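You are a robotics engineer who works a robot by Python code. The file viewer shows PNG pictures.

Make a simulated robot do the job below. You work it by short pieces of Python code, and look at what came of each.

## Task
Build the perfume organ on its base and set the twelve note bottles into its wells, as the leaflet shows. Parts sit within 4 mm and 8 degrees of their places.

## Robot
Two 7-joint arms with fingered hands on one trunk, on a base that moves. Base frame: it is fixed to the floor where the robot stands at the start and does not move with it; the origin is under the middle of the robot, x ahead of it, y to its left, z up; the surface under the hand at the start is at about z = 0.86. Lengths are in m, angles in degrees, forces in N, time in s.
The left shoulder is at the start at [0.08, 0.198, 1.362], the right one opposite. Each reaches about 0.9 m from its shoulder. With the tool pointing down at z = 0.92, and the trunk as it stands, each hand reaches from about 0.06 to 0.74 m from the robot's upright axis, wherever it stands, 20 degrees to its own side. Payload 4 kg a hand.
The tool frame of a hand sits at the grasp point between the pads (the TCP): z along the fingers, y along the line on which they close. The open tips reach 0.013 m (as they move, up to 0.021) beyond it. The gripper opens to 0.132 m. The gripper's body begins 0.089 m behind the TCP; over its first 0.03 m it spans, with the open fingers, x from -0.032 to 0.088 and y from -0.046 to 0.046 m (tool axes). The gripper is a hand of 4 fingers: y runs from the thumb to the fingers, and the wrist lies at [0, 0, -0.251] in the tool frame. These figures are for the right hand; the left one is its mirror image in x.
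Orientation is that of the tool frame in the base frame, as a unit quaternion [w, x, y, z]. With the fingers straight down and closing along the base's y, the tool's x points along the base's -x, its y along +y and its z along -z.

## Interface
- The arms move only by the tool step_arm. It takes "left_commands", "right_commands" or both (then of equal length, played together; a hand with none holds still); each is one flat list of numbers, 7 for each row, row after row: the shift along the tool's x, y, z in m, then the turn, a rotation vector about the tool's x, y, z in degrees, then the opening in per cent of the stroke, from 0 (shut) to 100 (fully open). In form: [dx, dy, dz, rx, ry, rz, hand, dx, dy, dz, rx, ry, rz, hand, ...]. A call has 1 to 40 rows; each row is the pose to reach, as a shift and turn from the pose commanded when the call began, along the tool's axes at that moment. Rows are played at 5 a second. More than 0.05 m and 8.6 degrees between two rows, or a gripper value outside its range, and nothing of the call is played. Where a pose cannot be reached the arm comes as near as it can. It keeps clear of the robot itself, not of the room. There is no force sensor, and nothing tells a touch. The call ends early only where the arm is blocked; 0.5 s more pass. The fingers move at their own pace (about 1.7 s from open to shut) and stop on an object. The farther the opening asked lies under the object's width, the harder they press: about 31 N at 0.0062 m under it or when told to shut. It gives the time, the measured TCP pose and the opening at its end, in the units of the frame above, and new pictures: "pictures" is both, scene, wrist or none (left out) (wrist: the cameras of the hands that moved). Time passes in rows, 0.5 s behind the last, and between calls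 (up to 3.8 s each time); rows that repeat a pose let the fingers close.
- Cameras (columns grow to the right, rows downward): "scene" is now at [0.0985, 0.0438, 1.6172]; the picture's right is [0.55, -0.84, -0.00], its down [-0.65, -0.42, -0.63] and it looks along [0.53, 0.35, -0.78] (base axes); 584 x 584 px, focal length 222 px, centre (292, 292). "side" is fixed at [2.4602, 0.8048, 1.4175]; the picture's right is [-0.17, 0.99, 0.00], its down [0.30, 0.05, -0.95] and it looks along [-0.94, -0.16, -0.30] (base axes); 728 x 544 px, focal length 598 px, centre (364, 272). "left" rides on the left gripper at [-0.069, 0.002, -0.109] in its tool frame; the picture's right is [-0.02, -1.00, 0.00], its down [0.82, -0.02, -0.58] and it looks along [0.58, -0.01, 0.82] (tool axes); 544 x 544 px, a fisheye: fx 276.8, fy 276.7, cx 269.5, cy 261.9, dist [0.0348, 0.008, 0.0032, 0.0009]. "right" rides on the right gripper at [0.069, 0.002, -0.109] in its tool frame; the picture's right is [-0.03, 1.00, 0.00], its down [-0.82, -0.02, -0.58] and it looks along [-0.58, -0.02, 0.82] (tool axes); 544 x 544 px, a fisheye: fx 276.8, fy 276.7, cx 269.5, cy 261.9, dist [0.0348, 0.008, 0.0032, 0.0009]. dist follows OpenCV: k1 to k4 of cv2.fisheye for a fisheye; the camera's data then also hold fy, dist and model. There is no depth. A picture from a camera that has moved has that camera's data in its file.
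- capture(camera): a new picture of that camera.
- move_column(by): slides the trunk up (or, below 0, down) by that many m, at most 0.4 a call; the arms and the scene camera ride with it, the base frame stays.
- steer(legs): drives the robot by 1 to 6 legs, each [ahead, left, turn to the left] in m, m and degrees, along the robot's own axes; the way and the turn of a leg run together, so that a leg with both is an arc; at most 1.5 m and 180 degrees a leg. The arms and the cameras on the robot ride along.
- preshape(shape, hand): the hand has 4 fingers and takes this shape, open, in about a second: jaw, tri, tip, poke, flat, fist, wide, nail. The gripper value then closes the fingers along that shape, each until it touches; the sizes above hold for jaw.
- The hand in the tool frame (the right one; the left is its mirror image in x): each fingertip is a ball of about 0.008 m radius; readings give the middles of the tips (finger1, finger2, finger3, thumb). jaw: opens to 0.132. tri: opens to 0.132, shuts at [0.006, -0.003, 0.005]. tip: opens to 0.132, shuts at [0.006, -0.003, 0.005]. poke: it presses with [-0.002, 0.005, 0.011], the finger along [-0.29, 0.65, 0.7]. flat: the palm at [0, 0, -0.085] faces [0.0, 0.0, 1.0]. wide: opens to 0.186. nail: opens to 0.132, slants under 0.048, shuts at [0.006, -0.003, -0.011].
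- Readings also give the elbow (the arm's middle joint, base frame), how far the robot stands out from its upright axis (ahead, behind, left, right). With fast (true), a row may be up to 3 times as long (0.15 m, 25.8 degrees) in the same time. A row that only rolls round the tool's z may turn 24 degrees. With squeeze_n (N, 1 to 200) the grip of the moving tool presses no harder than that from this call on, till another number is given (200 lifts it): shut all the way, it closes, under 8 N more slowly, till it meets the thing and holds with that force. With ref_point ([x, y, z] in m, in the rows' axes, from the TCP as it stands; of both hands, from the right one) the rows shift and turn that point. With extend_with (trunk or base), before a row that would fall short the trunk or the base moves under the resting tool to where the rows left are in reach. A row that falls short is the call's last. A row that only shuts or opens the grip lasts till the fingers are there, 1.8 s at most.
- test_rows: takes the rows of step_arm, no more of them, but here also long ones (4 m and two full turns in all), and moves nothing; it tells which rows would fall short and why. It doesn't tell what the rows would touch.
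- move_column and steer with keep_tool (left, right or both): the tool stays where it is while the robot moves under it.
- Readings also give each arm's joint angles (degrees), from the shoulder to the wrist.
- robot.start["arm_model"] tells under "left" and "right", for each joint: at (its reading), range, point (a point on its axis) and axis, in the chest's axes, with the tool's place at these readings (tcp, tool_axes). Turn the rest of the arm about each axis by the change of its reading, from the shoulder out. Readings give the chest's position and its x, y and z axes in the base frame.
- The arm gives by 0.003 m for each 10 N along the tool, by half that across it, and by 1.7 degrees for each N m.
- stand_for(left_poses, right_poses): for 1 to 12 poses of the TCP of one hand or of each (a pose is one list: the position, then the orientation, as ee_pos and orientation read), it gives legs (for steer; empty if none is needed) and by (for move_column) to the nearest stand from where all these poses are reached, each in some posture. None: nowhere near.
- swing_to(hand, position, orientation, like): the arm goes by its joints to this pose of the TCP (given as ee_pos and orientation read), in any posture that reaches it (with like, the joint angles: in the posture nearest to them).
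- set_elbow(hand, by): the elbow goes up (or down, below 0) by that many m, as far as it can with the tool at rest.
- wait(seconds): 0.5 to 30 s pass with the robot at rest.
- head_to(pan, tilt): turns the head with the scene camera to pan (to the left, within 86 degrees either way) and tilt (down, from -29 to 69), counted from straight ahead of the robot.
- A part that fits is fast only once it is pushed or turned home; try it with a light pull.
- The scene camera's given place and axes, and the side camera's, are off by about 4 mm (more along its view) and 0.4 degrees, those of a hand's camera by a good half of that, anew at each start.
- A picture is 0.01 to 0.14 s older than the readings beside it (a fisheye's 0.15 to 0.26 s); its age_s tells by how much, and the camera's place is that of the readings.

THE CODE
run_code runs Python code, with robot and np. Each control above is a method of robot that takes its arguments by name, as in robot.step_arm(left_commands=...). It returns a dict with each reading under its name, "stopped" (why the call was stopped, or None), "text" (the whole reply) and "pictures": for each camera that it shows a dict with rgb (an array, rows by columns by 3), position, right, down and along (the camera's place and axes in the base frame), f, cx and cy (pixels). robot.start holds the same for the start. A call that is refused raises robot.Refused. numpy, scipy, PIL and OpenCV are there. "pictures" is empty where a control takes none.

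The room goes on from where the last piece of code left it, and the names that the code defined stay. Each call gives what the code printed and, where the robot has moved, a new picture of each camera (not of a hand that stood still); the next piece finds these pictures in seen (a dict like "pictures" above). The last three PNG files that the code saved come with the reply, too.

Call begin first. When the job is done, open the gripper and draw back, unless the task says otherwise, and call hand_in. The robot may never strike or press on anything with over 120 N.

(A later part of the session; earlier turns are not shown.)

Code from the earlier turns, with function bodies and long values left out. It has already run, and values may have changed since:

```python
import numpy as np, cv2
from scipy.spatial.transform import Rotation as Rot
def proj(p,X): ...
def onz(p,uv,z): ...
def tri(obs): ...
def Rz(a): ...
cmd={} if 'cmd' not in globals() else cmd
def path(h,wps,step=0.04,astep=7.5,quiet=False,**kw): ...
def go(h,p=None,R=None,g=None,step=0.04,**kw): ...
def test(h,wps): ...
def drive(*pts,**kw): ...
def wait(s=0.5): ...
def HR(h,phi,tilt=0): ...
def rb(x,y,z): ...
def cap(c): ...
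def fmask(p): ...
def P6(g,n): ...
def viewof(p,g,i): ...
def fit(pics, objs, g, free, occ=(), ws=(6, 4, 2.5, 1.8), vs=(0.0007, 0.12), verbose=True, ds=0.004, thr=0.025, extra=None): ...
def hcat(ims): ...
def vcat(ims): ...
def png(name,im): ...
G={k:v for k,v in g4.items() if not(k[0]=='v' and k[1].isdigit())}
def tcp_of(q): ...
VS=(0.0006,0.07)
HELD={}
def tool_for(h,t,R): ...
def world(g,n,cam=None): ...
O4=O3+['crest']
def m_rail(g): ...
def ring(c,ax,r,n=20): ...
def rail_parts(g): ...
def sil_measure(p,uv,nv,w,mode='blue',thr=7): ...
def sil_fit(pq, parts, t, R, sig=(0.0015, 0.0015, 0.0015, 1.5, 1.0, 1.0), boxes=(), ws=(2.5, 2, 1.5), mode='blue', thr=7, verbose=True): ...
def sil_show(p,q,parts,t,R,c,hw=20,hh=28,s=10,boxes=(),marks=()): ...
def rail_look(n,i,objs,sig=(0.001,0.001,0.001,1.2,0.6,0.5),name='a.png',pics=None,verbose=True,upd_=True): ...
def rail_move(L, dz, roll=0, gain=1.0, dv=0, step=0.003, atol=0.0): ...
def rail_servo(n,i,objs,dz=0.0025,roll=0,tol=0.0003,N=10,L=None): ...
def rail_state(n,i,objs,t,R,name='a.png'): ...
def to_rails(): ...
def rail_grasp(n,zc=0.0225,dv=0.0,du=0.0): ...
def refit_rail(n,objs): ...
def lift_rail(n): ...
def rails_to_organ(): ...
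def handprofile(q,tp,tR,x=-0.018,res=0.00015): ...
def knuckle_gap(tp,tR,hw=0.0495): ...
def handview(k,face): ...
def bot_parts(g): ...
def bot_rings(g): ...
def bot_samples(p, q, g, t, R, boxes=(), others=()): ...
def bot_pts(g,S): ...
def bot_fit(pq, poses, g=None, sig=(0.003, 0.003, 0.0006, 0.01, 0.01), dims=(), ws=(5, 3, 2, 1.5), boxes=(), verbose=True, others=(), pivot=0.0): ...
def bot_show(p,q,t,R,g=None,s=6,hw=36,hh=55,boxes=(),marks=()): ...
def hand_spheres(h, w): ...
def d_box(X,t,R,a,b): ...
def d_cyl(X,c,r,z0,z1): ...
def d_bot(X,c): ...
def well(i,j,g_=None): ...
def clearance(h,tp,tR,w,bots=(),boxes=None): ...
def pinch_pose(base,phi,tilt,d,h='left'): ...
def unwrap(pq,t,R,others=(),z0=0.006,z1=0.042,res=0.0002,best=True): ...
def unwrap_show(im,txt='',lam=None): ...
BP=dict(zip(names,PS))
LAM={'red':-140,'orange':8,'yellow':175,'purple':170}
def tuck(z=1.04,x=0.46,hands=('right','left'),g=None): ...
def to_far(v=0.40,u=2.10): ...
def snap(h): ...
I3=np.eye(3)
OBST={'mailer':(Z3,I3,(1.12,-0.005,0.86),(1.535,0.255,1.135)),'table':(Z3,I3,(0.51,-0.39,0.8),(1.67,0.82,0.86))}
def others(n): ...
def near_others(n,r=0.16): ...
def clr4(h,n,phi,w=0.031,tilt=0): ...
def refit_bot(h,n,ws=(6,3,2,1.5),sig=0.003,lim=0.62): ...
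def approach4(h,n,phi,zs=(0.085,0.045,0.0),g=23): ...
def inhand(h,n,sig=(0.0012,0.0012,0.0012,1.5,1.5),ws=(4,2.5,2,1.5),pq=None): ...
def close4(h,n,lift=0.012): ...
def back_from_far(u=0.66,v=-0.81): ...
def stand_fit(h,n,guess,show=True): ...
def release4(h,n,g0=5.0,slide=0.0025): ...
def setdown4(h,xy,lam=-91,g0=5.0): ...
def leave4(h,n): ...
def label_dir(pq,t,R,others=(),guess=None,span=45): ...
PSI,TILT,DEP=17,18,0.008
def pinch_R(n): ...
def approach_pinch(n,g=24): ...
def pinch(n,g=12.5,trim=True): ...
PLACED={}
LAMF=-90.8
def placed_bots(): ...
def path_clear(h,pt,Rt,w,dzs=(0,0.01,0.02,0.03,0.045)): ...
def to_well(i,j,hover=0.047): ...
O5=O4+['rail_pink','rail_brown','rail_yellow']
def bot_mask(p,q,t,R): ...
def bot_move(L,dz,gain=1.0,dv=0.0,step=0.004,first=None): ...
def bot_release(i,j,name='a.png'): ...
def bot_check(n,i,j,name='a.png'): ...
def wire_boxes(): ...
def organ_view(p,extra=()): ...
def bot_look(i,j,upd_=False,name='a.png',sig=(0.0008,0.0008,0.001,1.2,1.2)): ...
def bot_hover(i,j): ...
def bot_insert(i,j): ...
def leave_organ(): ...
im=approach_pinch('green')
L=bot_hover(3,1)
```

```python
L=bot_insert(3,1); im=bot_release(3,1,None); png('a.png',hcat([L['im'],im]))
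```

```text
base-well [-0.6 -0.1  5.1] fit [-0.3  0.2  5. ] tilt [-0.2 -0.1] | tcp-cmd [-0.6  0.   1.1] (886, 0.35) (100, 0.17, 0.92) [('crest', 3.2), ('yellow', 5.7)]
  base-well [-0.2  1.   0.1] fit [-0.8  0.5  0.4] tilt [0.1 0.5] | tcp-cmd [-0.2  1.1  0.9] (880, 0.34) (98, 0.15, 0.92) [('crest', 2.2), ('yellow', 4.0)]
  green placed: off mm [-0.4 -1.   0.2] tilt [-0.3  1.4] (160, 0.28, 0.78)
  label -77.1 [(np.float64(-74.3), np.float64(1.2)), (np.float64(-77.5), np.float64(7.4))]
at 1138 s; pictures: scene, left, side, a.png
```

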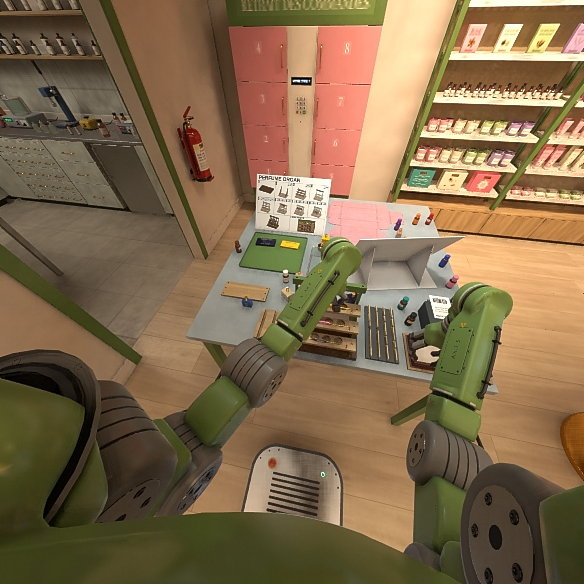

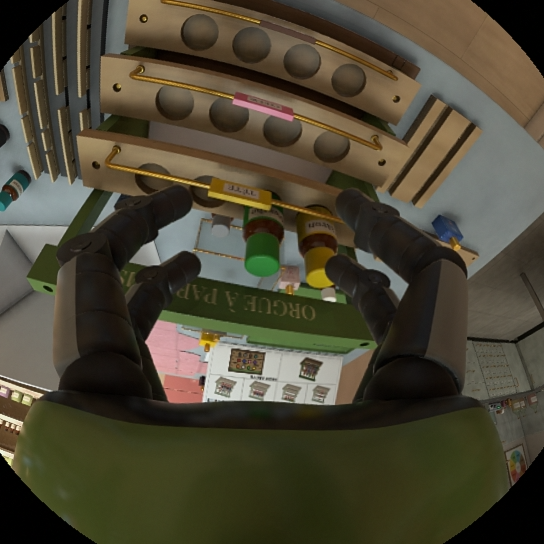

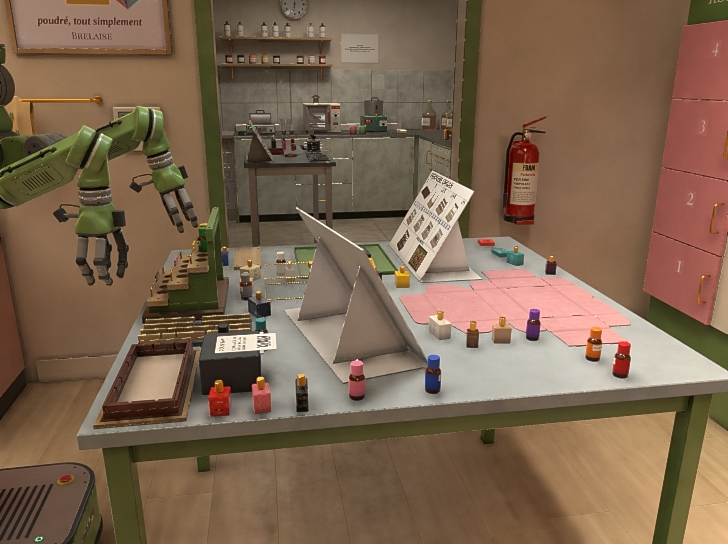

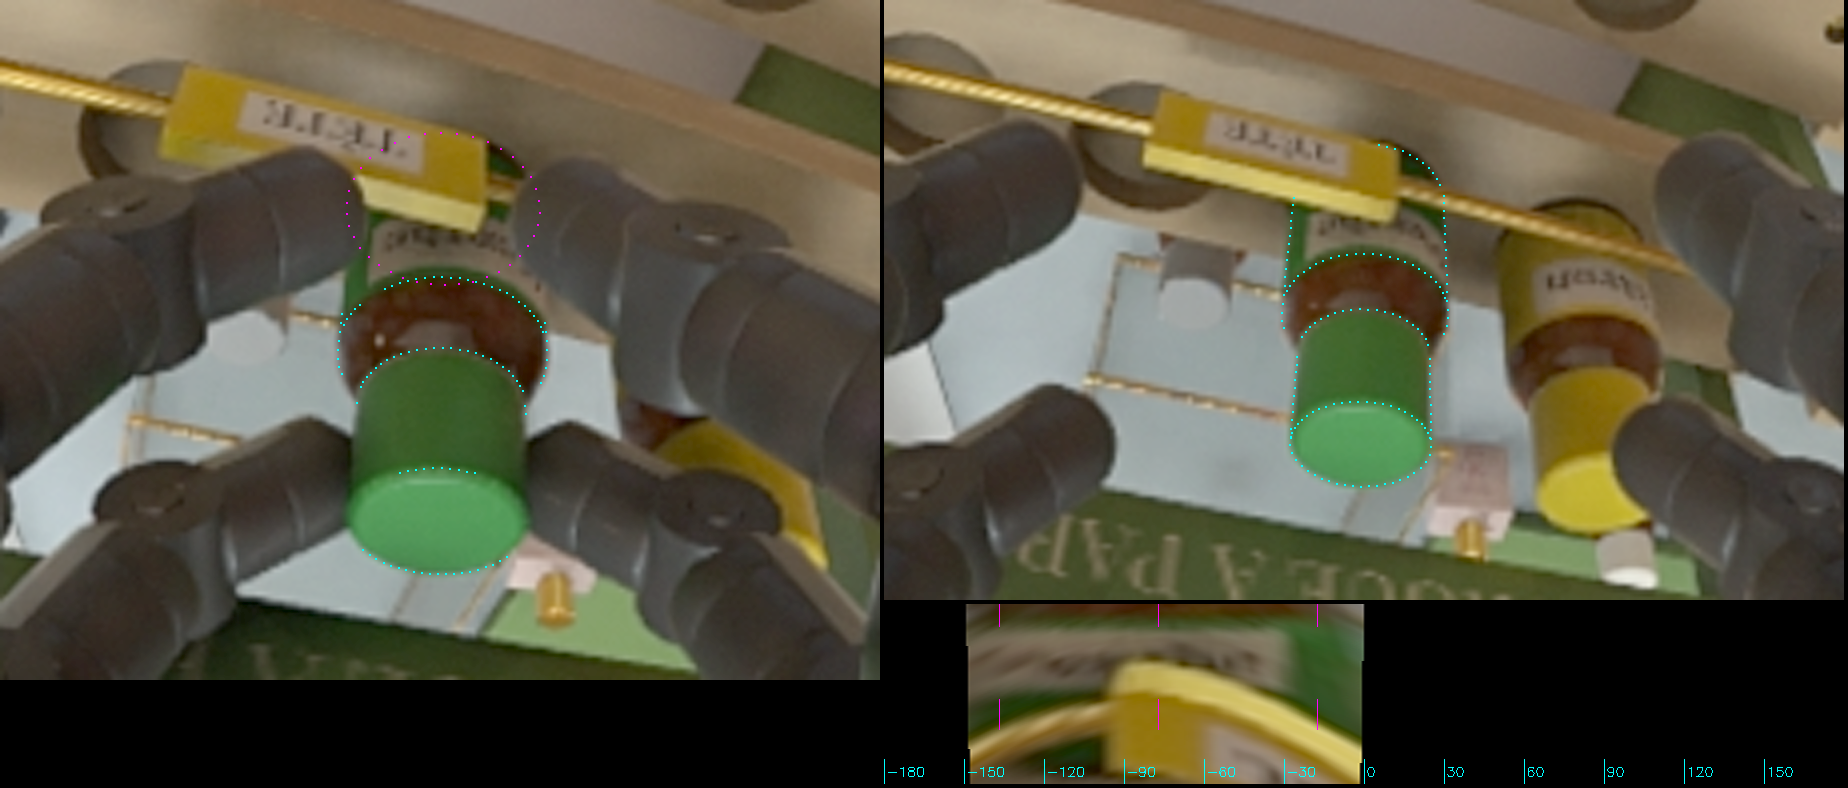

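```python
LAM['green']=-89; PSI,TILT=15,19
leave_organ()
path('right',[(rb(0.42,-0.42,1.03),HR('right',70,0)),(rb(0.24,-0.56,1.03),HR('right',35,0))],step=0.04,quiet=True)
drive((0.86,-0.85,90),(0.86,-0.68,90))
n='white'; PQ=[]
for pos,phi,tilt in (([0.80,-0.10,1.02],60,15),([0.845,-0.07,1.0],95,15)):
    print(list(clearance('left',np.array(pos),HR('left',phi,tilt),0.06,placed_bots(),OBST).items())[:3])
    go('left',pos,HR('left',phi,tilt),g=45,quiet=True); PQ.append(snap('left'))
gg,PS=bot_fit(PQ,[BP[n]],ws=(10,6,3,2,1.5),sig=(0.006,0.006,0.0005,0.01,0.01)); BP[n]=(np.r_[PS[0][0][:2],0.8602],I3); print(BP[n][0])
lam,im=label_dir(PQ,*BP[n]); png('a.png',vcat([hcat([bot_show(p,q,*BP[n],s=5,hw=80,hh=60) for p,q in PQ]),im]))
```

```text
robot [ 0.866 -0.848 90.2  ] out [0.537, 0.275, 0.281, 0.619]
robot [ 0.861 -0.689 90.   ] out [0.538, 0.275, 0.279, 0.621]
[('crest', 71.0), ('pcream', 80.1), ('panel_L', 80.3)]
[('crest', 40.5), ('pcream', 55.9), ('panel_L', 57.7)]
 bot n/med/inl (309, 0.33, 0.87) [[-1.9, 4.5, 0.5, 0.0, -0.0]] sd [0.1  0.24 0.31 0.01 0.01] {}
[ 0.8431 -0.0225  0.8602]
  label 5.5 [(np.float64(5.5), np.float64(3.3))]
at 1152 s; pictures: scene, right, left, side, a.png
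```

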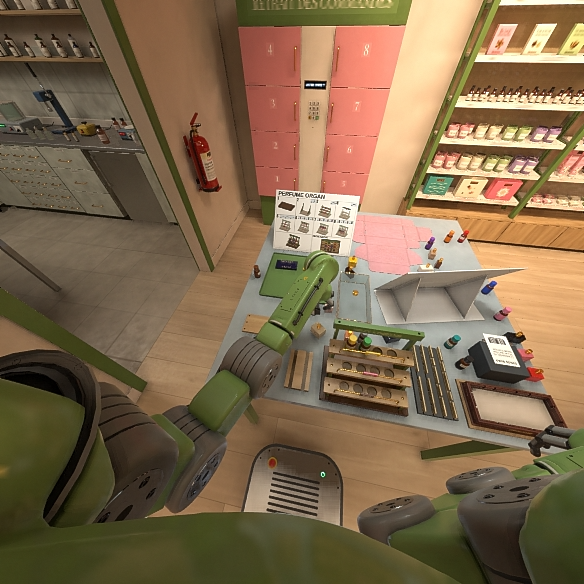

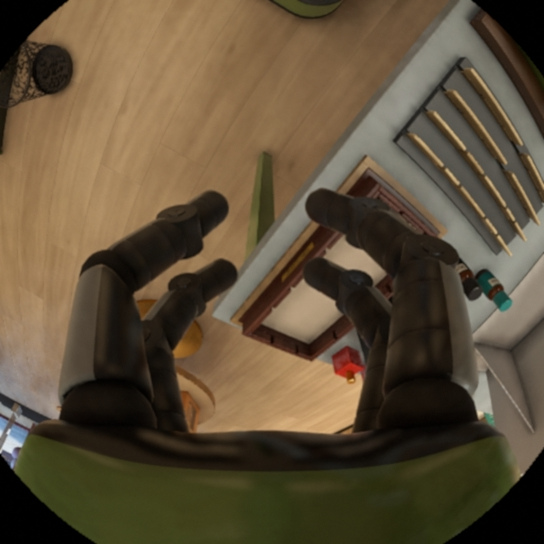

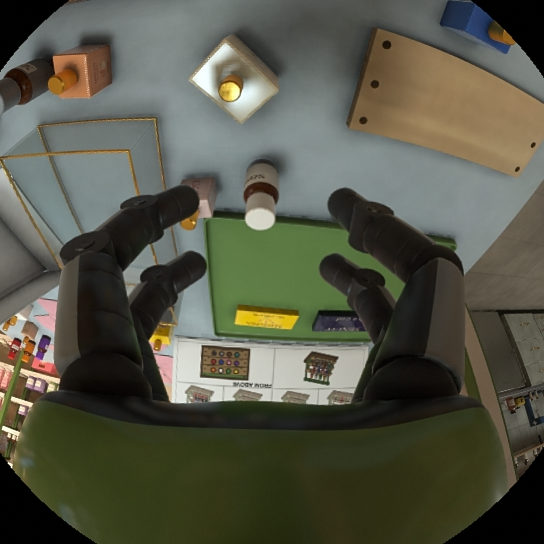

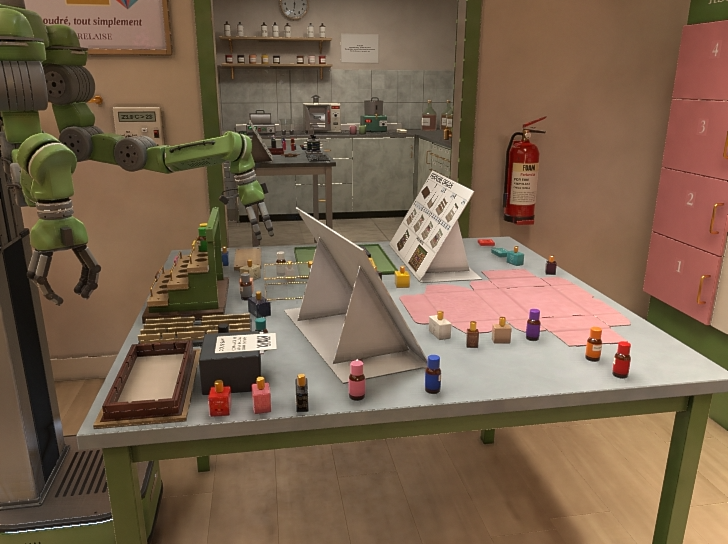

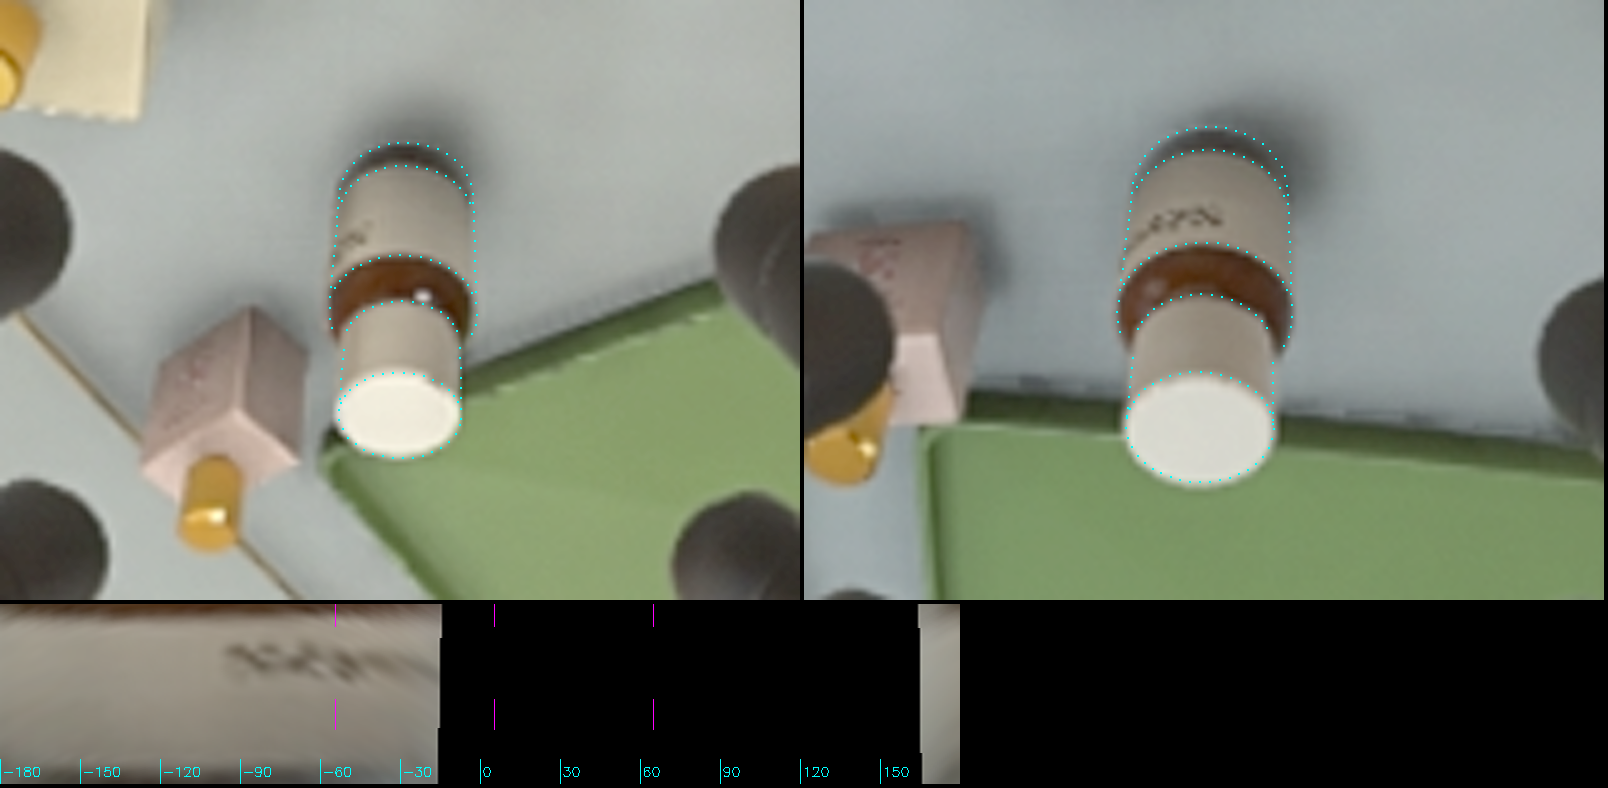

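```python
def unz(p,q,t,xy,s=5,hw=80,hh=60):
    c=proj(q,t+[0,0,0.036])[0].round().astype(int); return ((xy[0]+.5)/s-.5+c[0]-hw,(xy[1]+.5)/s-.5+c[1]-hh)
t=BP['white'][0]
print(tri([(PQ[0][1],unz(*PQ[0],t,(208,528))),(PQ[1][1],unz(*PQ[1],t,(838-804,455)))]))
print(onz(PQ[1][1],(230,89),0.92),onz(PQ[1][1],(62,82),0.92))
LAM['white']=-45
pos=t+[0.035,-0.04,0.125]; R_=HR('left',135,22); print(list(clearance('left',pos,R_,0.06,placed_bots(),OBST).items())[:3]); r=test('left',[(pos,R_)])
go('left',pos,R_); PQ.append(snap('left'))
gg,PS=bot_fit(PQ[-1:],[BP[n]],sig=(0.002,0.002,0.0005,0.01,0.01))
def text_dir(pq,t,R,guess):
    im,ok=unwrap(pq,t,R); row=lambda z:int((0.042-z)/0.0002); g_=im.mean(2); a=np.arange(-180,180,0.75)
    d=1-g_[row(0.034):row(0.0265)].min(0)/np.maximum(g_[row(0.0235):row(0.019)].mean(0),1); m=(d>0.17)&(np.abs((a-guess+180)%360-180)<66)&ok[row(0.03)]
    aa=(a[m]-guess+180)%360-180+guess; lam=(aa.min()+aa.max())/2; print('  text',aa.min(),aa.max(),lam); return lam,unwrap_show(im,'',lam)
lam,im=text_dir(PQ[-1:],*PS[0],-45); png('a.png',vcat([bot_show(*PQ[-1],*PS[0],s=5,hw=95,hh=70),im]))
```

```text
(array([ 0.9047, -0.0003,  0.9157]), [0.6, 0.8])
[ 0.8687 -0.1171  0.92  ] [ 0.9811 -0.1276  0.92  ]
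[('crest', 29.1), ('panel_L', 34.3), ('pcream', 37.8)]
every row is in reach
left fingertips at the last pose, as now bent (base frame): [[0.876, 0.267, 0.975], [0.846, 0.281, 0.989], [0.815, 0.214, 0.988], [0.845, 0.2, 0.975]]
left at [ 0.8783 -0.0651  0.9852] err mm [ 0.2 -2.6 -0. ] deg [ 0.1 -0.1 -0.2] w 0.0586 q [-30.4, 25.2, 48.2, 18.7, 11.5, -104.3, 18.4]
 bot n/med/inl (181, 0.23, 0.91) [[0.3, -1.1, -0.1, -0.0, 0.0]] sd [0.27 0.3  0.39 0.01 0.01] {}
  text -99.0 1.5 -48.75
at 1155 s; pictures: scene, left, side, a.png
```

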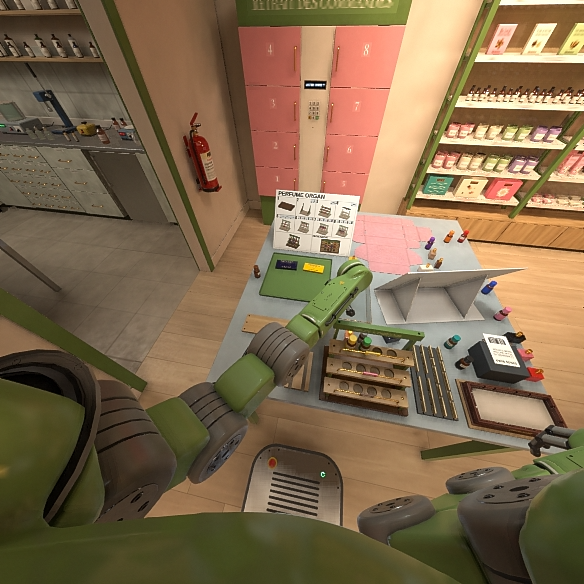

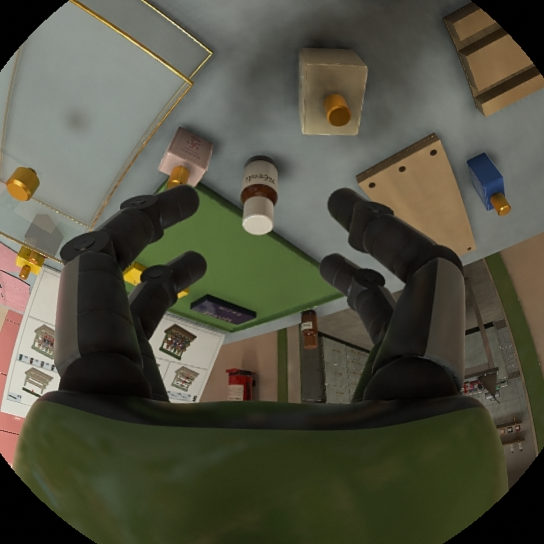

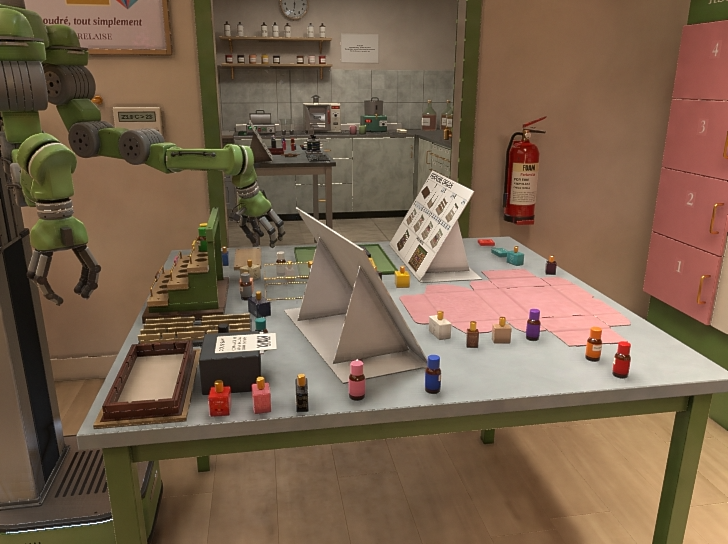

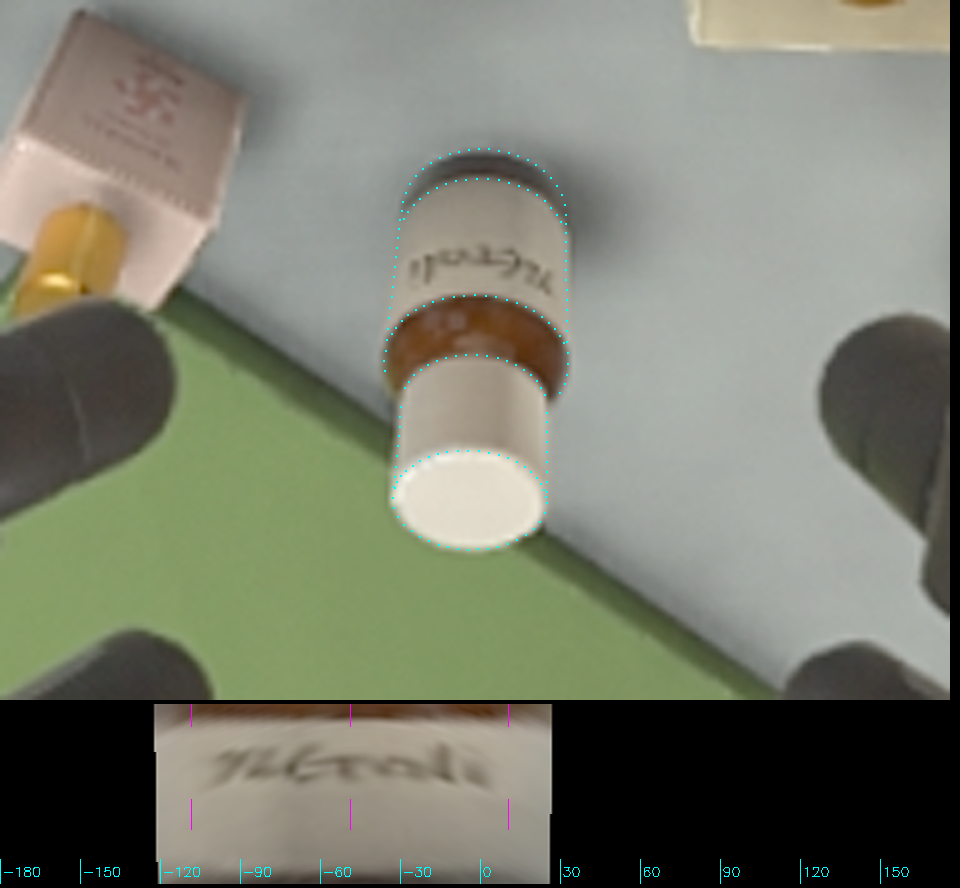

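```python
import os,glob
import inspect
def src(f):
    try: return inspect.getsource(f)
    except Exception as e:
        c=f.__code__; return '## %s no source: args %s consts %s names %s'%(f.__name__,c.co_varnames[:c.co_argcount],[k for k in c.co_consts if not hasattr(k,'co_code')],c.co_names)
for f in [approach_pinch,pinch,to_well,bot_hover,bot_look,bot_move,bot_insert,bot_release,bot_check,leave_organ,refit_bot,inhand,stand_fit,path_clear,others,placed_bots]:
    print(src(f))
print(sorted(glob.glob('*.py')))
```

```text
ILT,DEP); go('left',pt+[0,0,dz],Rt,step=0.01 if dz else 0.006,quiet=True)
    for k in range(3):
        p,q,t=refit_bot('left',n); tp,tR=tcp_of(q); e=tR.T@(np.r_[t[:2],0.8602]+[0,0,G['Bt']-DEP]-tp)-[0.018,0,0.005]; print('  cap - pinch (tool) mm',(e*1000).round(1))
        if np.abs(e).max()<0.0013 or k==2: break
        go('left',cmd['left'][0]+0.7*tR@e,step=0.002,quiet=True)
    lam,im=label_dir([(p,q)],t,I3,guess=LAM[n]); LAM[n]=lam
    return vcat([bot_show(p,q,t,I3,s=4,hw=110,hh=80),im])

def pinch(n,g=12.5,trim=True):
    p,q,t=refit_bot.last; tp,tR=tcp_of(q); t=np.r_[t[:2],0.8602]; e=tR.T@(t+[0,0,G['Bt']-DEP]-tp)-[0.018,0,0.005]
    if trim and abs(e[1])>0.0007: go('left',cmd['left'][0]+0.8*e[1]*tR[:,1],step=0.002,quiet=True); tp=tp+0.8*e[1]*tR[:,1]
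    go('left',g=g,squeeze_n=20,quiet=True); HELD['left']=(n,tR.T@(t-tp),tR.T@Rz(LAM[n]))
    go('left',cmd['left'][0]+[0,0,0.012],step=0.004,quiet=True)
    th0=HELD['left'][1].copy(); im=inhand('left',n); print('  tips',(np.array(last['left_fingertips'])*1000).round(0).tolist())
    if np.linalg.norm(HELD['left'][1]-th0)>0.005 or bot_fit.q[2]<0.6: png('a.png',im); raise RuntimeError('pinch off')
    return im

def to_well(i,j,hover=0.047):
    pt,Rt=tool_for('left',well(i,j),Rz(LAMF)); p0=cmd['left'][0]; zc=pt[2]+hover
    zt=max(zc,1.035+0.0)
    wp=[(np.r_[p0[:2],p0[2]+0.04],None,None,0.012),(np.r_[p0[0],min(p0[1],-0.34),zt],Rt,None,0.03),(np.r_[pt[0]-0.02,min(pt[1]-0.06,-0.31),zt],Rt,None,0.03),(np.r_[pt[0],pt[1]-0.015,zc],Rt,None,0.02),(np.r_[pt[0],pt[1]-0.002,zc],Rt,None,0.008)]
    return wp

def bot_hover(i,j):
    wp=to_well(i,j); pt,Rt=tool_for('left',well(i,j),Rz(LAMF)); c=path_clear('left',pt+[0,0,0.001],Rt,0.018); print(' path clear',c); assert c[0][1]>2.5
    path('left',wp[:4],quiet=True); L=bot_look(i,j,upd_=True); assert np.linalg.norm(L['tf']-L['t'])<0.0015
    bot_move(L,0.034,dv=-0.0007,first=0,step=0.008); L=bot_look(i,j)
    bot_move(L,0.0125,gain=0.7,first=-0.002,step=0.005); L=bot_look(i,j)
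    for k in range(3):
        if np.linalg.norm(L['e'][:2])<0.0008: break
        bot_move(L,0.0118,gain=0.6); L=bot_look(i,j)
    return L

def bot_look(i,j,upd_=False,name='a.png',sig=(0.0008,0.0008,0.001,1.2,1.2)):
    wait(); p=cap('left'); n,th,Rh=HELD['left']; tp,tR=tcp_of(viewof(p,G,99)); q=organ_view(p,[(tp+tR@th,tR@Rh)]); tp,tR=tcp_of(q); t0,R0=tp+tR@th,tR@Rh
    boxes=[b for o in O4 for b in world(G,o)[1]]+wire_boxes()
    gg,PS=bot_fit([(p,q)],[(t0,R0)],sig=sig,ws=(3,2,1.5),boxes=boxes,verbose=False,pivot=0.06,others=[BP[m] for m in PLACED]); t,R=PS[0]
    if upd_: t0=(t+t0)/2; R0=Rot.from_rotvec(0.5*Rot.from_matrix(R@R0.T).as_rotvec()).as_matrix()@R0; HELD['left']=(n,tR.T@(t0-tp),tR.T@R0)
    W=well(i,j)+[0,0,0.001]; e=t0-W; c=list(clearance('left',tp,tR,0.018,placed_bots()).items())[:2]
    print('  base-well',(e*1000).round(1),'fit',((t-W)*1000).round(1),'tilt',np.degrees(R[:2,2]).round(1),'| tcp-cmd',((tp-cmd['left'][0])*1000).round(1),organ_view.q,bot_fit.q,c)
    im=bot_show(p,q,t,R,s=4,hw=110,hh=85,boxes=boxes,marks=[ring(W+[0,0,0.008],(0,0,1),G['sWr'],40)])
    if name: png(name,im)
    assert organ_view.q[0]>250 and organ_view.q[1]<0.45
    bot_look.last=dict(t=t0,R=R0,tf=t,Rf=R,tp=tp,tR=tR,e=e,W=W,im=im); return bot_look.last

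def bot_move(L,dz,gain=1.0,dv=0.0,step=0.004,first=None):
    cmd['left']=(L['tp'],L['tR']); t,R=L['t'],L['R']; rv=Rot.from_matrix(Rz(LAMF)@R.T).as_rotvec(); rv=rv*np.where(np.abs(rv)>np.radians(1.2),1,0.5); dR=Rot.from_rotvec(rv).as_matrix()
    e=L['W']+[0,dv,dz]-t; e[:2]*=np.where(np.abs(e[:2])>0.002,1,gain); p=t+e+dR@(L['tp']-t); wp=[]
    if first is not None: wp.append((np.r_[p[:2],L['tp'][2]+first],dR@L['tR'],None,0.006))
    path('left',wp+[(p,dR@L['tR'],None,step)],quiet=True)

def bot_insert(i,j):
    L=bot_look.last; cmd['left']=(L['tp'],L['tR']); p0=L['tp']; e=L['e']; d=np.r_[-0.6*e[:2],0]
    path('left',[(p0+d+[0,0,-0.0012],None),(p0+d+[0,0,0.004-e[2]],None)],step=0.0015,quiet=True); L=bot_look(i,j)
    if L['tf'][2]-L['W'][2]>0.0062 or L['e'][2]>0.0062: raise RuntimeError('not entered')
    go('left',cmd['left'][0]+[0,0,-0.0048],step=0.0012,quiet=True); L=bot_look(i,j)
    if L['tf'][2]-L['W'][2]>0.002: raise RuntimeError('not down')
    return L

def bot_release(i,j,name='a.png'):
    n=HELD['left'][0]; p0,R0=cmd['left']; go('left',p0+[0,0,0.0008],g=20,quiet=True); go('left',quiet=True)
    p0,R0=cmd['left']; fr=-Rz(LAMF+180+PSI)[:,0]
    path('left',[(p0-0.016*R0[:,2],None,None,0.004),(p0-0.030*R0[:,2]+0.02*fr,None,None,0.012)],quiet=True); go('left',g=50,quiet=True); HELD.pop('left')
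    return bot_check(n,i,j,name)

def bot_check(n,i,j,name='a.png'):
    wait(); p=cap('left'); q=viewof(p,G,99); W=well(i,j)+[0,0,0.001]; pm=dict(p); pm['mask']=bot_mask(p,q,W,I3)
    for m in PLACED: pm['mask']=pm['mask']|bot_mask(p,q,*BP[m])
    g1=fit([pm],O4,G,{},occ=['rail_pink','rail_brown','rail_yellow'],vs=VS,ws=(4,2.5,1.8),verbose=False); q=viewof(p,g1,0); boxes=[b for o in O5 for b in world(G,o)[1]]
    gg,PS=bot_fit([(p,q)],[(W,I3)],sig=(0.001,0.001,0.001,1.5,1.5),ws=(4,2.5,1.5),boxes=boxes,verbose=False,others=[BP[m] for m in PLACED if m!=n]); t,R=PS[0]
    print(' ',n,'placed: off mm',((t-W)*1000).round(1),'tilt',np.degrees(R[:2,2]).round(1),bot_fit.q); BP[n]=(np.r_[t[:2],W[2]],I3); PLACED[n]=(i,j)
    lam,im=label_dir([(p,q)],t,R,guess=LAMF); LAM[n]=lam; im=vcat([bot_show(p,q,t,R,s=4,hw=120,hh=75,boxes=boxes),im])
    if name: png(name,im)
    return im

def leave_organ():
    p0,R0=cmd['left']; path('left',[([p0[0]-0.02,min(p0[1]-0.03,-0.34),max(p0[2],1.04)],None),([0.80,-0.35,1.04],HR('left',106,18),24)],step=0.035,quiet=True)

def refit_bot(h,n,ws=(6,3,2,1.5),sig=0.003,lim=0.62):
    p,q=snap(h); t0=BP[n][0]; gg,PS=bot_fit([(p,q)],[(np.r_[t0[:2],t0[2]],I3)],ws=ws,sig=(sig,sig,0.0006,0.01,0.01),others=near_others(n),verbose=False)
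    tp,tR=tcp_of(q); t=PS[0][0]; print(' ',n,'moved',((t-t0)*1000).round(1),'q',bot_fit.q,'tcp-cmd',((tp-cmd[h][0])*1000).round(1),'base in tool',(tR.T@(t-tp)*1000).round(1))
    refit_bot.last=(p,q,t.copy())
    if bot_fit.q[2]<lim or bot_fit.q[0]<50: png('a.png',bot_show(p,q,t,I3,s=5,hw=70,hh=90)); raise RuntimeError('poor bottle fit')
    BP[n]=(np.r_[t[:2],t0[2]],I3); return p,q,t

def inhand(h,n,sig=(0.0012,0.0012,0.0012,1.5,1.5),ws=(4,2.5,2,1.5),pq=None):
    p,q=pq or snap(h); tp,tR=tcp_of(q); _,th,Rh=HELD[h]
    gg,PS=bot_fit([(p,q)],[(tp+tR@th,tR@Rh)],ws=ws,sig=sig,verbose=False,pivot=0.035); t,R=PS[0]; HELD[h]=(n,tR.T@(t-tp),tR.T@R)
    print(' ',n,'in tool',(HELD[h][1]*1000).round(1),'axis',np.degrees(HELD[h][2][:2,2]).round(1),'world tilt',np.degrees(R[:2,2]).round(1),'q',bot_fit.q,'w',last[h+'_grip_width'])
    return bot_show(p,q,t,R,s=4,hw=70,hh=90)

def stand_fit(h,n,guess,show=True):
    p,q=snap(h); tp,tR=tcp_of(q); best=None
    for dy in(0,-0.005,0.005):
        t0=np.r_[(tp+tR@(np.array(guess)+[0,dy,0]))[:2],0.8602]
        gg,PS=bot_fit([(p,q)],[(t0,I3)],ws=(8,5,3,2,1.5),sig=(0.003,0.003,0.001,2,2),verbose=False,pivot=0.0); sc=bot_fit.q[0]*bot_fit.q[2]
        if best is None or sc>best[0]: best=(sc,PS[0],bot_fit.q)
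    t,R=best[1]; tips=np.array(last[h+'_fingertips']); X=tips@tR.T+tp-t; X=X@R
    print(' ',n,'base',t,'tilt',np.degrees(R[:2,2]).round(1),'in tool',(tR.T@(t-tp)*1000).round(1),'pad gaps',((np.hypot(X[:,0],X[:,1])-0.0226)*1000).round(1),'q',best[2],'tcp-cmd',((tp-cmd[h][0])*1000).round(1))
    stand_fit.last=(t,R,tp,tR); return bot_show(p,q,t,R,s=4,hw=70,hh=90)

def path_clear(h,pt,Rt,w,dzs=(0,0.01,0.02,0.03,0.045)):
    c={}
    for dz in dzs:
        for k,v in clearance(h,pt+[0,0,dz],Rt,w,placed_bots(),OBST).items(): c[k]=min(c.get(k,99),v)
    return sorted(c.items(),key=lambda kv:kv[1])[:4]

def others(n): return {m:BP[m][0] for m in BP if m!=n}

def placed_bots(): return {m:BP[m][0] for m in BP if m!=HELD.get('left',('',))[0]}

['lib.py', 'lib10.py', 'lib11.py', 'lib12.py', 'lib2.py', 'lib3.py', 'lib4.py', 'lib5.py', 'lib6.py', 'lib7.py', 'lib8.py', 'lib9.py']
at 1155 s; pictures: none, as the robot has not moved
```

```python
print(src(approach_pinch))
LAM['white']=-48.75
OBST['ppink']=(np.array([0.9047,-0.0003,0.86]),I3,(-0.017,-0.017,0),(0.017,0.017,0.058))
OBST['pcream']=(np.array([0.869,-0.117,0.86]),I3,(-0.024,-0.024,0),(0.024,0.024,0.068))
OBST['porange']=(np.array([0.981,-0.128,0.86]),I3,(-0.024,-0.024,0),(0.024,0.024,0.068))
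print(PSI,TILT,DEP,LAMF)
for phi in (135,140,146.25):
    pt,Rt=pinch_pose(BP['white'][0],phi,TILT,DEP); print(phi,pt,list(clearance('left',pt,Rt,0.036,others('white'),OBST).items())[:4], test('left',pt,Rt) if 0 else '')
```

```text
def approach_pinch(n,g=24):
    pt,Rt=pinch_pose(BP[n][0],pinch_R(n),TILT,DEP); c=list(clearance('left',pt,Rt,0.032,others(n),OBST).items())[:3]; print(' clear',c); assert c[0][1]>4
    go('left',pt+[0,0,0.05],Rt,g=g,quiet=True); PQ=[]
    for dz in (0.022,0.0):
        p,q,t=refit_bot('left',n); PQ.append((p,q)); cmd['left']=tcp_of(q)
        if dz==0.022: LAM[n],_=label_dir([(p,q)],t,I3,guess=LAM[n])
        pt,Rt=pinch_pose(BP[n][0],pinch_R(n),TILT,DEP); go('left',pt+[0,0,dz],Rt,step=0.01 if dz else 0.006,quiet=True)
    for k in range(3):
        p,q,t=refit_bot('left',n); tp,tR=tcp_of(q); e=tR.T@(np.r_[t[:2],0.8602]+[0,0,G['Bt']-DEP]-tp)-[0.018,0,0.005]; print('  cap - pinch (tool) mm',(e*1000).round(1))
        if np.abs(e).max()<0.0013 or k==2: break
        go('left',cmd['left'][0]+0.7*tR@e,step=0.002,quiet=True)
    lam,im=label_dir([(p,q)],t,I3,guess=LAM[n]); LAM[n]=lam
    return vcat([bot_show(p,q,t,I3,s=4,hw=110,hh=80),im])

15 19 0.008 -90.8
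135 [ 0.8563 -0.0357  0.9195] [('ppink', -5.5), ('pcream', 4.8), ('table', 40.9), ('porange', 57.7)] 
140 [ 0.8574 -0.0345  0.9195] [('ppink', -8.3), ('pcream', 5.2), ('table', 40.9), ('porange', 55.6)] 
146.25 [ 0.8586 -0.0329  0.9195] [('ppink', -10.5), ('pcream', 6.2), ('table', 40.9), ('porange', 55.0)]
at 1155 s; pictures: none, as the robot has not moved
```

```python
p,q=snap('left')
im=p['rgb'].copy(); s=2
im=cv2.resize(im,None,fx=s,fy=s,interpolation=cv2.INTER_CUBIC)
def mk(X,col):
    for u_ in proj(q,X): cv2.circle(im,tuple(((u_+0.5)*s-0.5).round().astype(int).tolist()),1,col,-1)
c=np.array([0.9047,-0.0003,0.86])
for z,r in((0,0.017),(0.04,0.017),(0.0557,0.008)): mk(ring(c+[0,0,z],(0,0,1),r,40),(0,255,255))
png('a.png',im); print(q['position'])
```

```text
[ 0.9494 -0.1403  1.0613]
at 1155 s; pictures: scene, side, a.png
```

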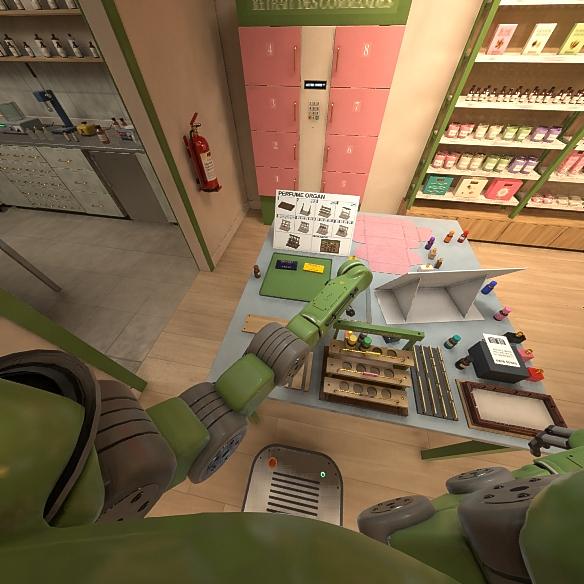

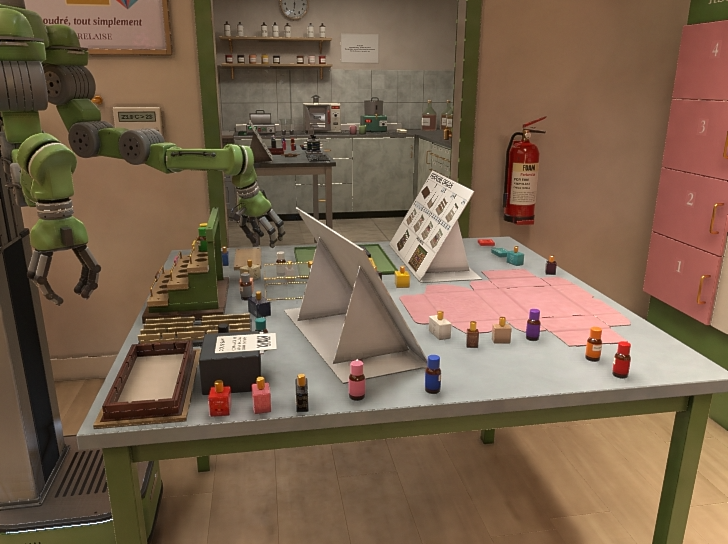

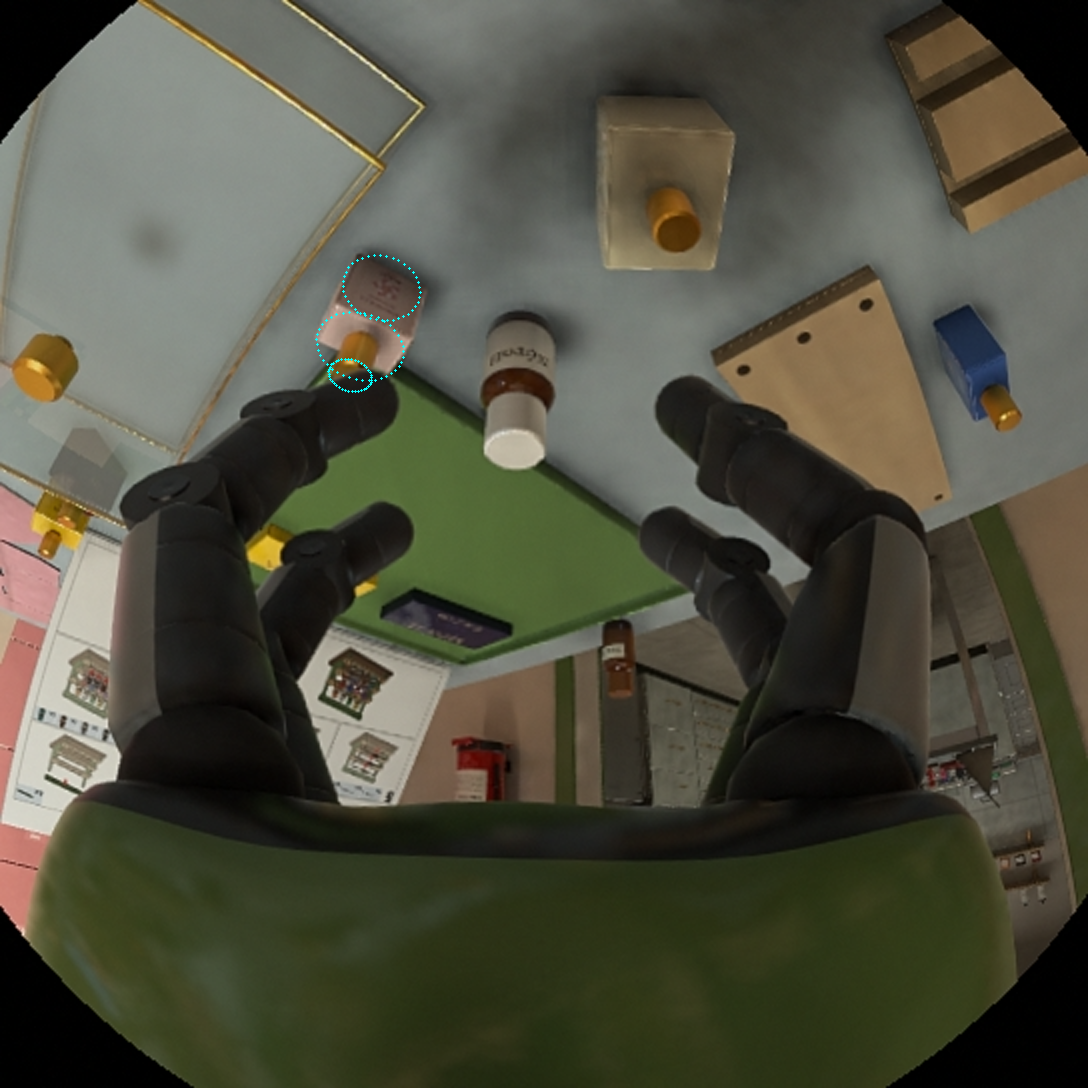

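```python
def zoom(p,box,s=6,gam=0.7,grid=10):
    im=cv2.resize(p['rgb'][box[1]:box[3],box[0]:box[2]],None,fx=s,fy=s,interpolation=cv2.INTER_CUBIC); im=(255*(im/255.)**gam).astype(np.uint8).copy()
    for x in range((box[0]//grid+1)*grid,box[2],grid):
        c=int((x-box[0]+0.5)*s); cv2.line(im,(c,0),(c,8),(0,255,255),1)
        if x%(2*grid)==0: cv2.putText(im,str(x),(c-12,20),0,0.4,(0,255,255),1)
    for y in range((box[1]//grid+1)*grid,box[3],grid):
        c=int((y-box[1]+0.5)*s); cv2.line(im,(0,c),(8,c),(0,255,255),1)
        if y%(2*grid)==0: cv2.putText(im,str(y),(10,c+4),0,0.4,(0,255,255),1)
    return im
png('a.png',hcat([zoom(p,(140,110,230,210),7),zoom(p,(285,35,380,145),6)]))
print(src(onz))
```

```text
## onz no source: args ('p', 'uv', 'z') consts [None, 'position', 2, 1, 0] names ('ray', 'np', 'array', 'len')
at 1155 s; pictures: a.png
```

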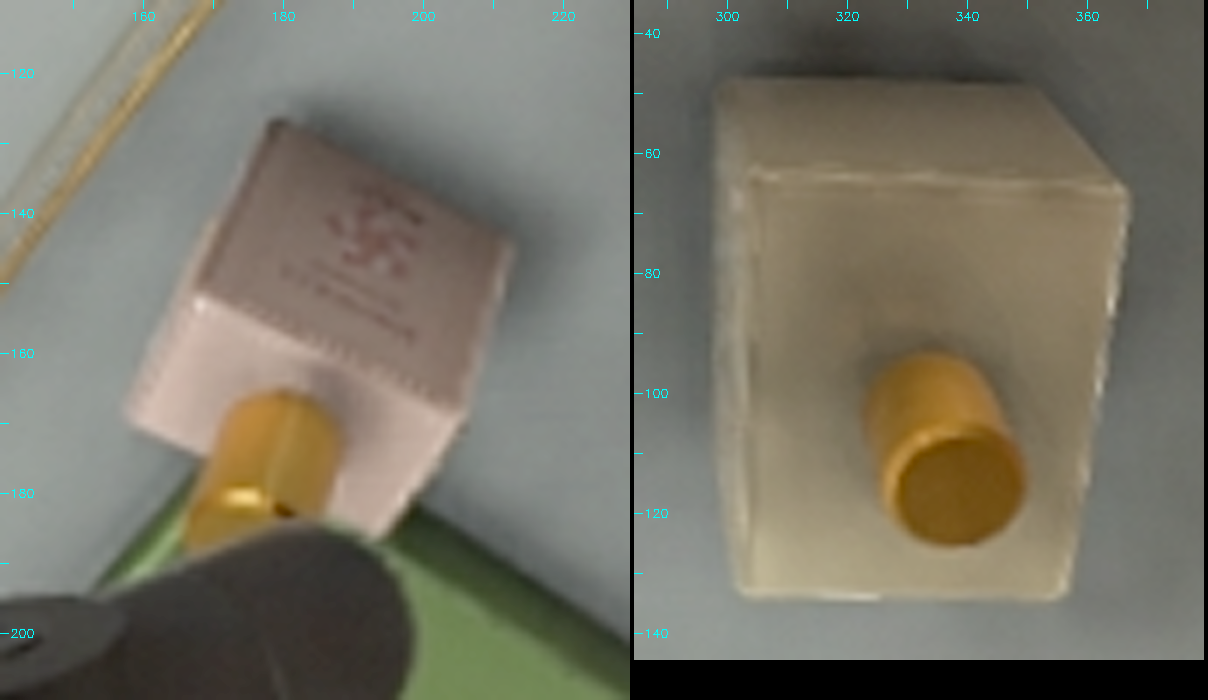

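```python
def boxfrom(q,b0,b1,t0,t1,t2):
    B0,B1=onz(q,b0,0.86),onz(q,b1,0.86); B0=np.ravel(B0);B1=np.ravel(B1)
    zs=np.arange(0.87,0.95,0.0005); e=[np.linalg.norm(np.ravel(onz(q,t0,z))[:2]-B0[:2])+np.linalg.norm(np.ravel(onz(q,t1,z))[:2]-B1[:2]) for z in zs]; z=zs[int(np.argmin(e))]
    T0,T1,T2=[np.ravel(onz(q,t,z)) for t in(t0,t1,t2)]; ex=(T1-T0); L=np.linalg.norm(ex); ex/=L; ey=np.cross([0,0,1],ex); Wd=(T2-T0)@ey
    c=(T0+T1)/2+ey*Wd/2; c[2]=0.86; print('box',c,'L',L,'W',Wd,'H',z-0.86,'err',min(e))
    return (c,np.c_[ex,ey,[0,0,1]],(-L/2,-abs(Wd)/2,0),(L/2,abs(Wd)/2,z-0.86))
OBST['ppink']=boxfrom(q,(179,126.5),(213,144),(167.5,152.5),(206,169),(158,169))
OBST['pcream']=boxfrom(q,(299,48),(352,49.5),(303,63.5),(367,66),(302,134))
OBST['ppinkcap']=(OBST['ppink'][0],I3,(-0.006,-0.006,0),(0.006,0.006,0.057))
OBST['pcreamcap']=(OBST['pcream'][0],I3,(-0.007,-0.007,0),(0.007,0.007,0.068))
for phi in (135,140,146.25):
  for w in (0.028,0.032):
    pt,Rt=pinch_pose(BP['white'][0],phi,TILT,DEP); print(phi,w,pt,list(clearance('left',pt,Rt,w,others('white'),OBST).items())[:4])
```

```text
box [ 0.9038 -0.0014  0.86  ] L 0.03177210306903007 W -0.01895734385572355 H 0.034999999999997256 err 0.0020210084897448505
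box [ 0.8705 -0.1159  0.86  ] L 0.037093069126716 W -0.04876026361029904 H 0.036999999999997035 err 0.001042797239976539
135 0.028 [ 0.8563 -0.0357  0.9195] [('ppinkcap', 6.2), ('ppink', 14.6), ('pcream', 21.4), ('pcreamcap', 24.2)]
135 0.032 [ 0.8563 -0.0357  0.9195] [('ppinkcap', 4.7), ('ppink', 13.4), ('pcream', 20.9), ('pcreamcap', 24.0)]
140 0.028 [ 0.8574 -0.0345  0.9195] [('ppinkcap', 1.9), ('ppink', 12.2), ('pcream', 20.6), ('pcreamcap', 22.0)]
140 0.032 [ 0.8574 -0.0345  0.9195] [('ppinkcap', 0.5), ('ppink', 11.1), ('pcream', 19.9), ('pcreamcap', 21.7)]
146.25 0.028 [ 0.8586 -0.0329  0.9195] [('ppinkcap', -3.0), ('ppink', 9.8), ('pcream', 20.8), ('pcreamcap', 20.9)]
146.25 0.032 [ 0.8586 -0.0329  0.9195] [('ppinkcap', -4.4), ('ppink', 8.6), ('pcream', 19.7), ('pcreamcap', 20.4)]
at 1155 s; pictures: none, as the robot has not moved
```

```python
W=well(3,2)+[0,0,0.001]
for psi in (0,4,8,11,15,19):
    pt,Rt=pinch_pose(W,LAMF+180+psi,TILT,DEP)
    print(psi,path_clear('left',pt,Rt,0.018), path_clear('left',pt,Rt,0.027)[:2])
```

```text
0 [('green', 1.2), ('rail_yellow', 8.0), ('crest', 13.5), ('shelf_3', 33.2)] [('green', -1.8), ('rail_yellow', 8.0)]
4 [('green', 1.8), ('rail_yellow', 8.7), ('crest', 12.4), ('shelf_3', 33.2)] [('green', -1.1), ('rail_yellow', 8.9)]
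8 [('green', 2.7), ('rail_yellow', 9.4), ('crest', 10.2), ('shelf_3', 33.1)] [('green', -0.2), ('crest', 9.6)]
11 [('green', 3.5), ('crest', 8.5), ('rail_yellow', 9.8), ('shelf_3', 33.0)] [('green', 0.7), ('crest', 7.7)]
15 [('green', 4.6), ('crest', 6.2), ('rail_yellow', 10.3), ('shelf_3', 33.0)] [('green', 2.0), ('crest', 5.1)]
19 [('crest', 3.9), ('green', 5.9), ('rail_yellow', 10.0), ('shelf_3', 33.0)] [('crest', 2.5), ('green', 3.4)]
at 1155 s; pictures: none, as the robot has not moved
```

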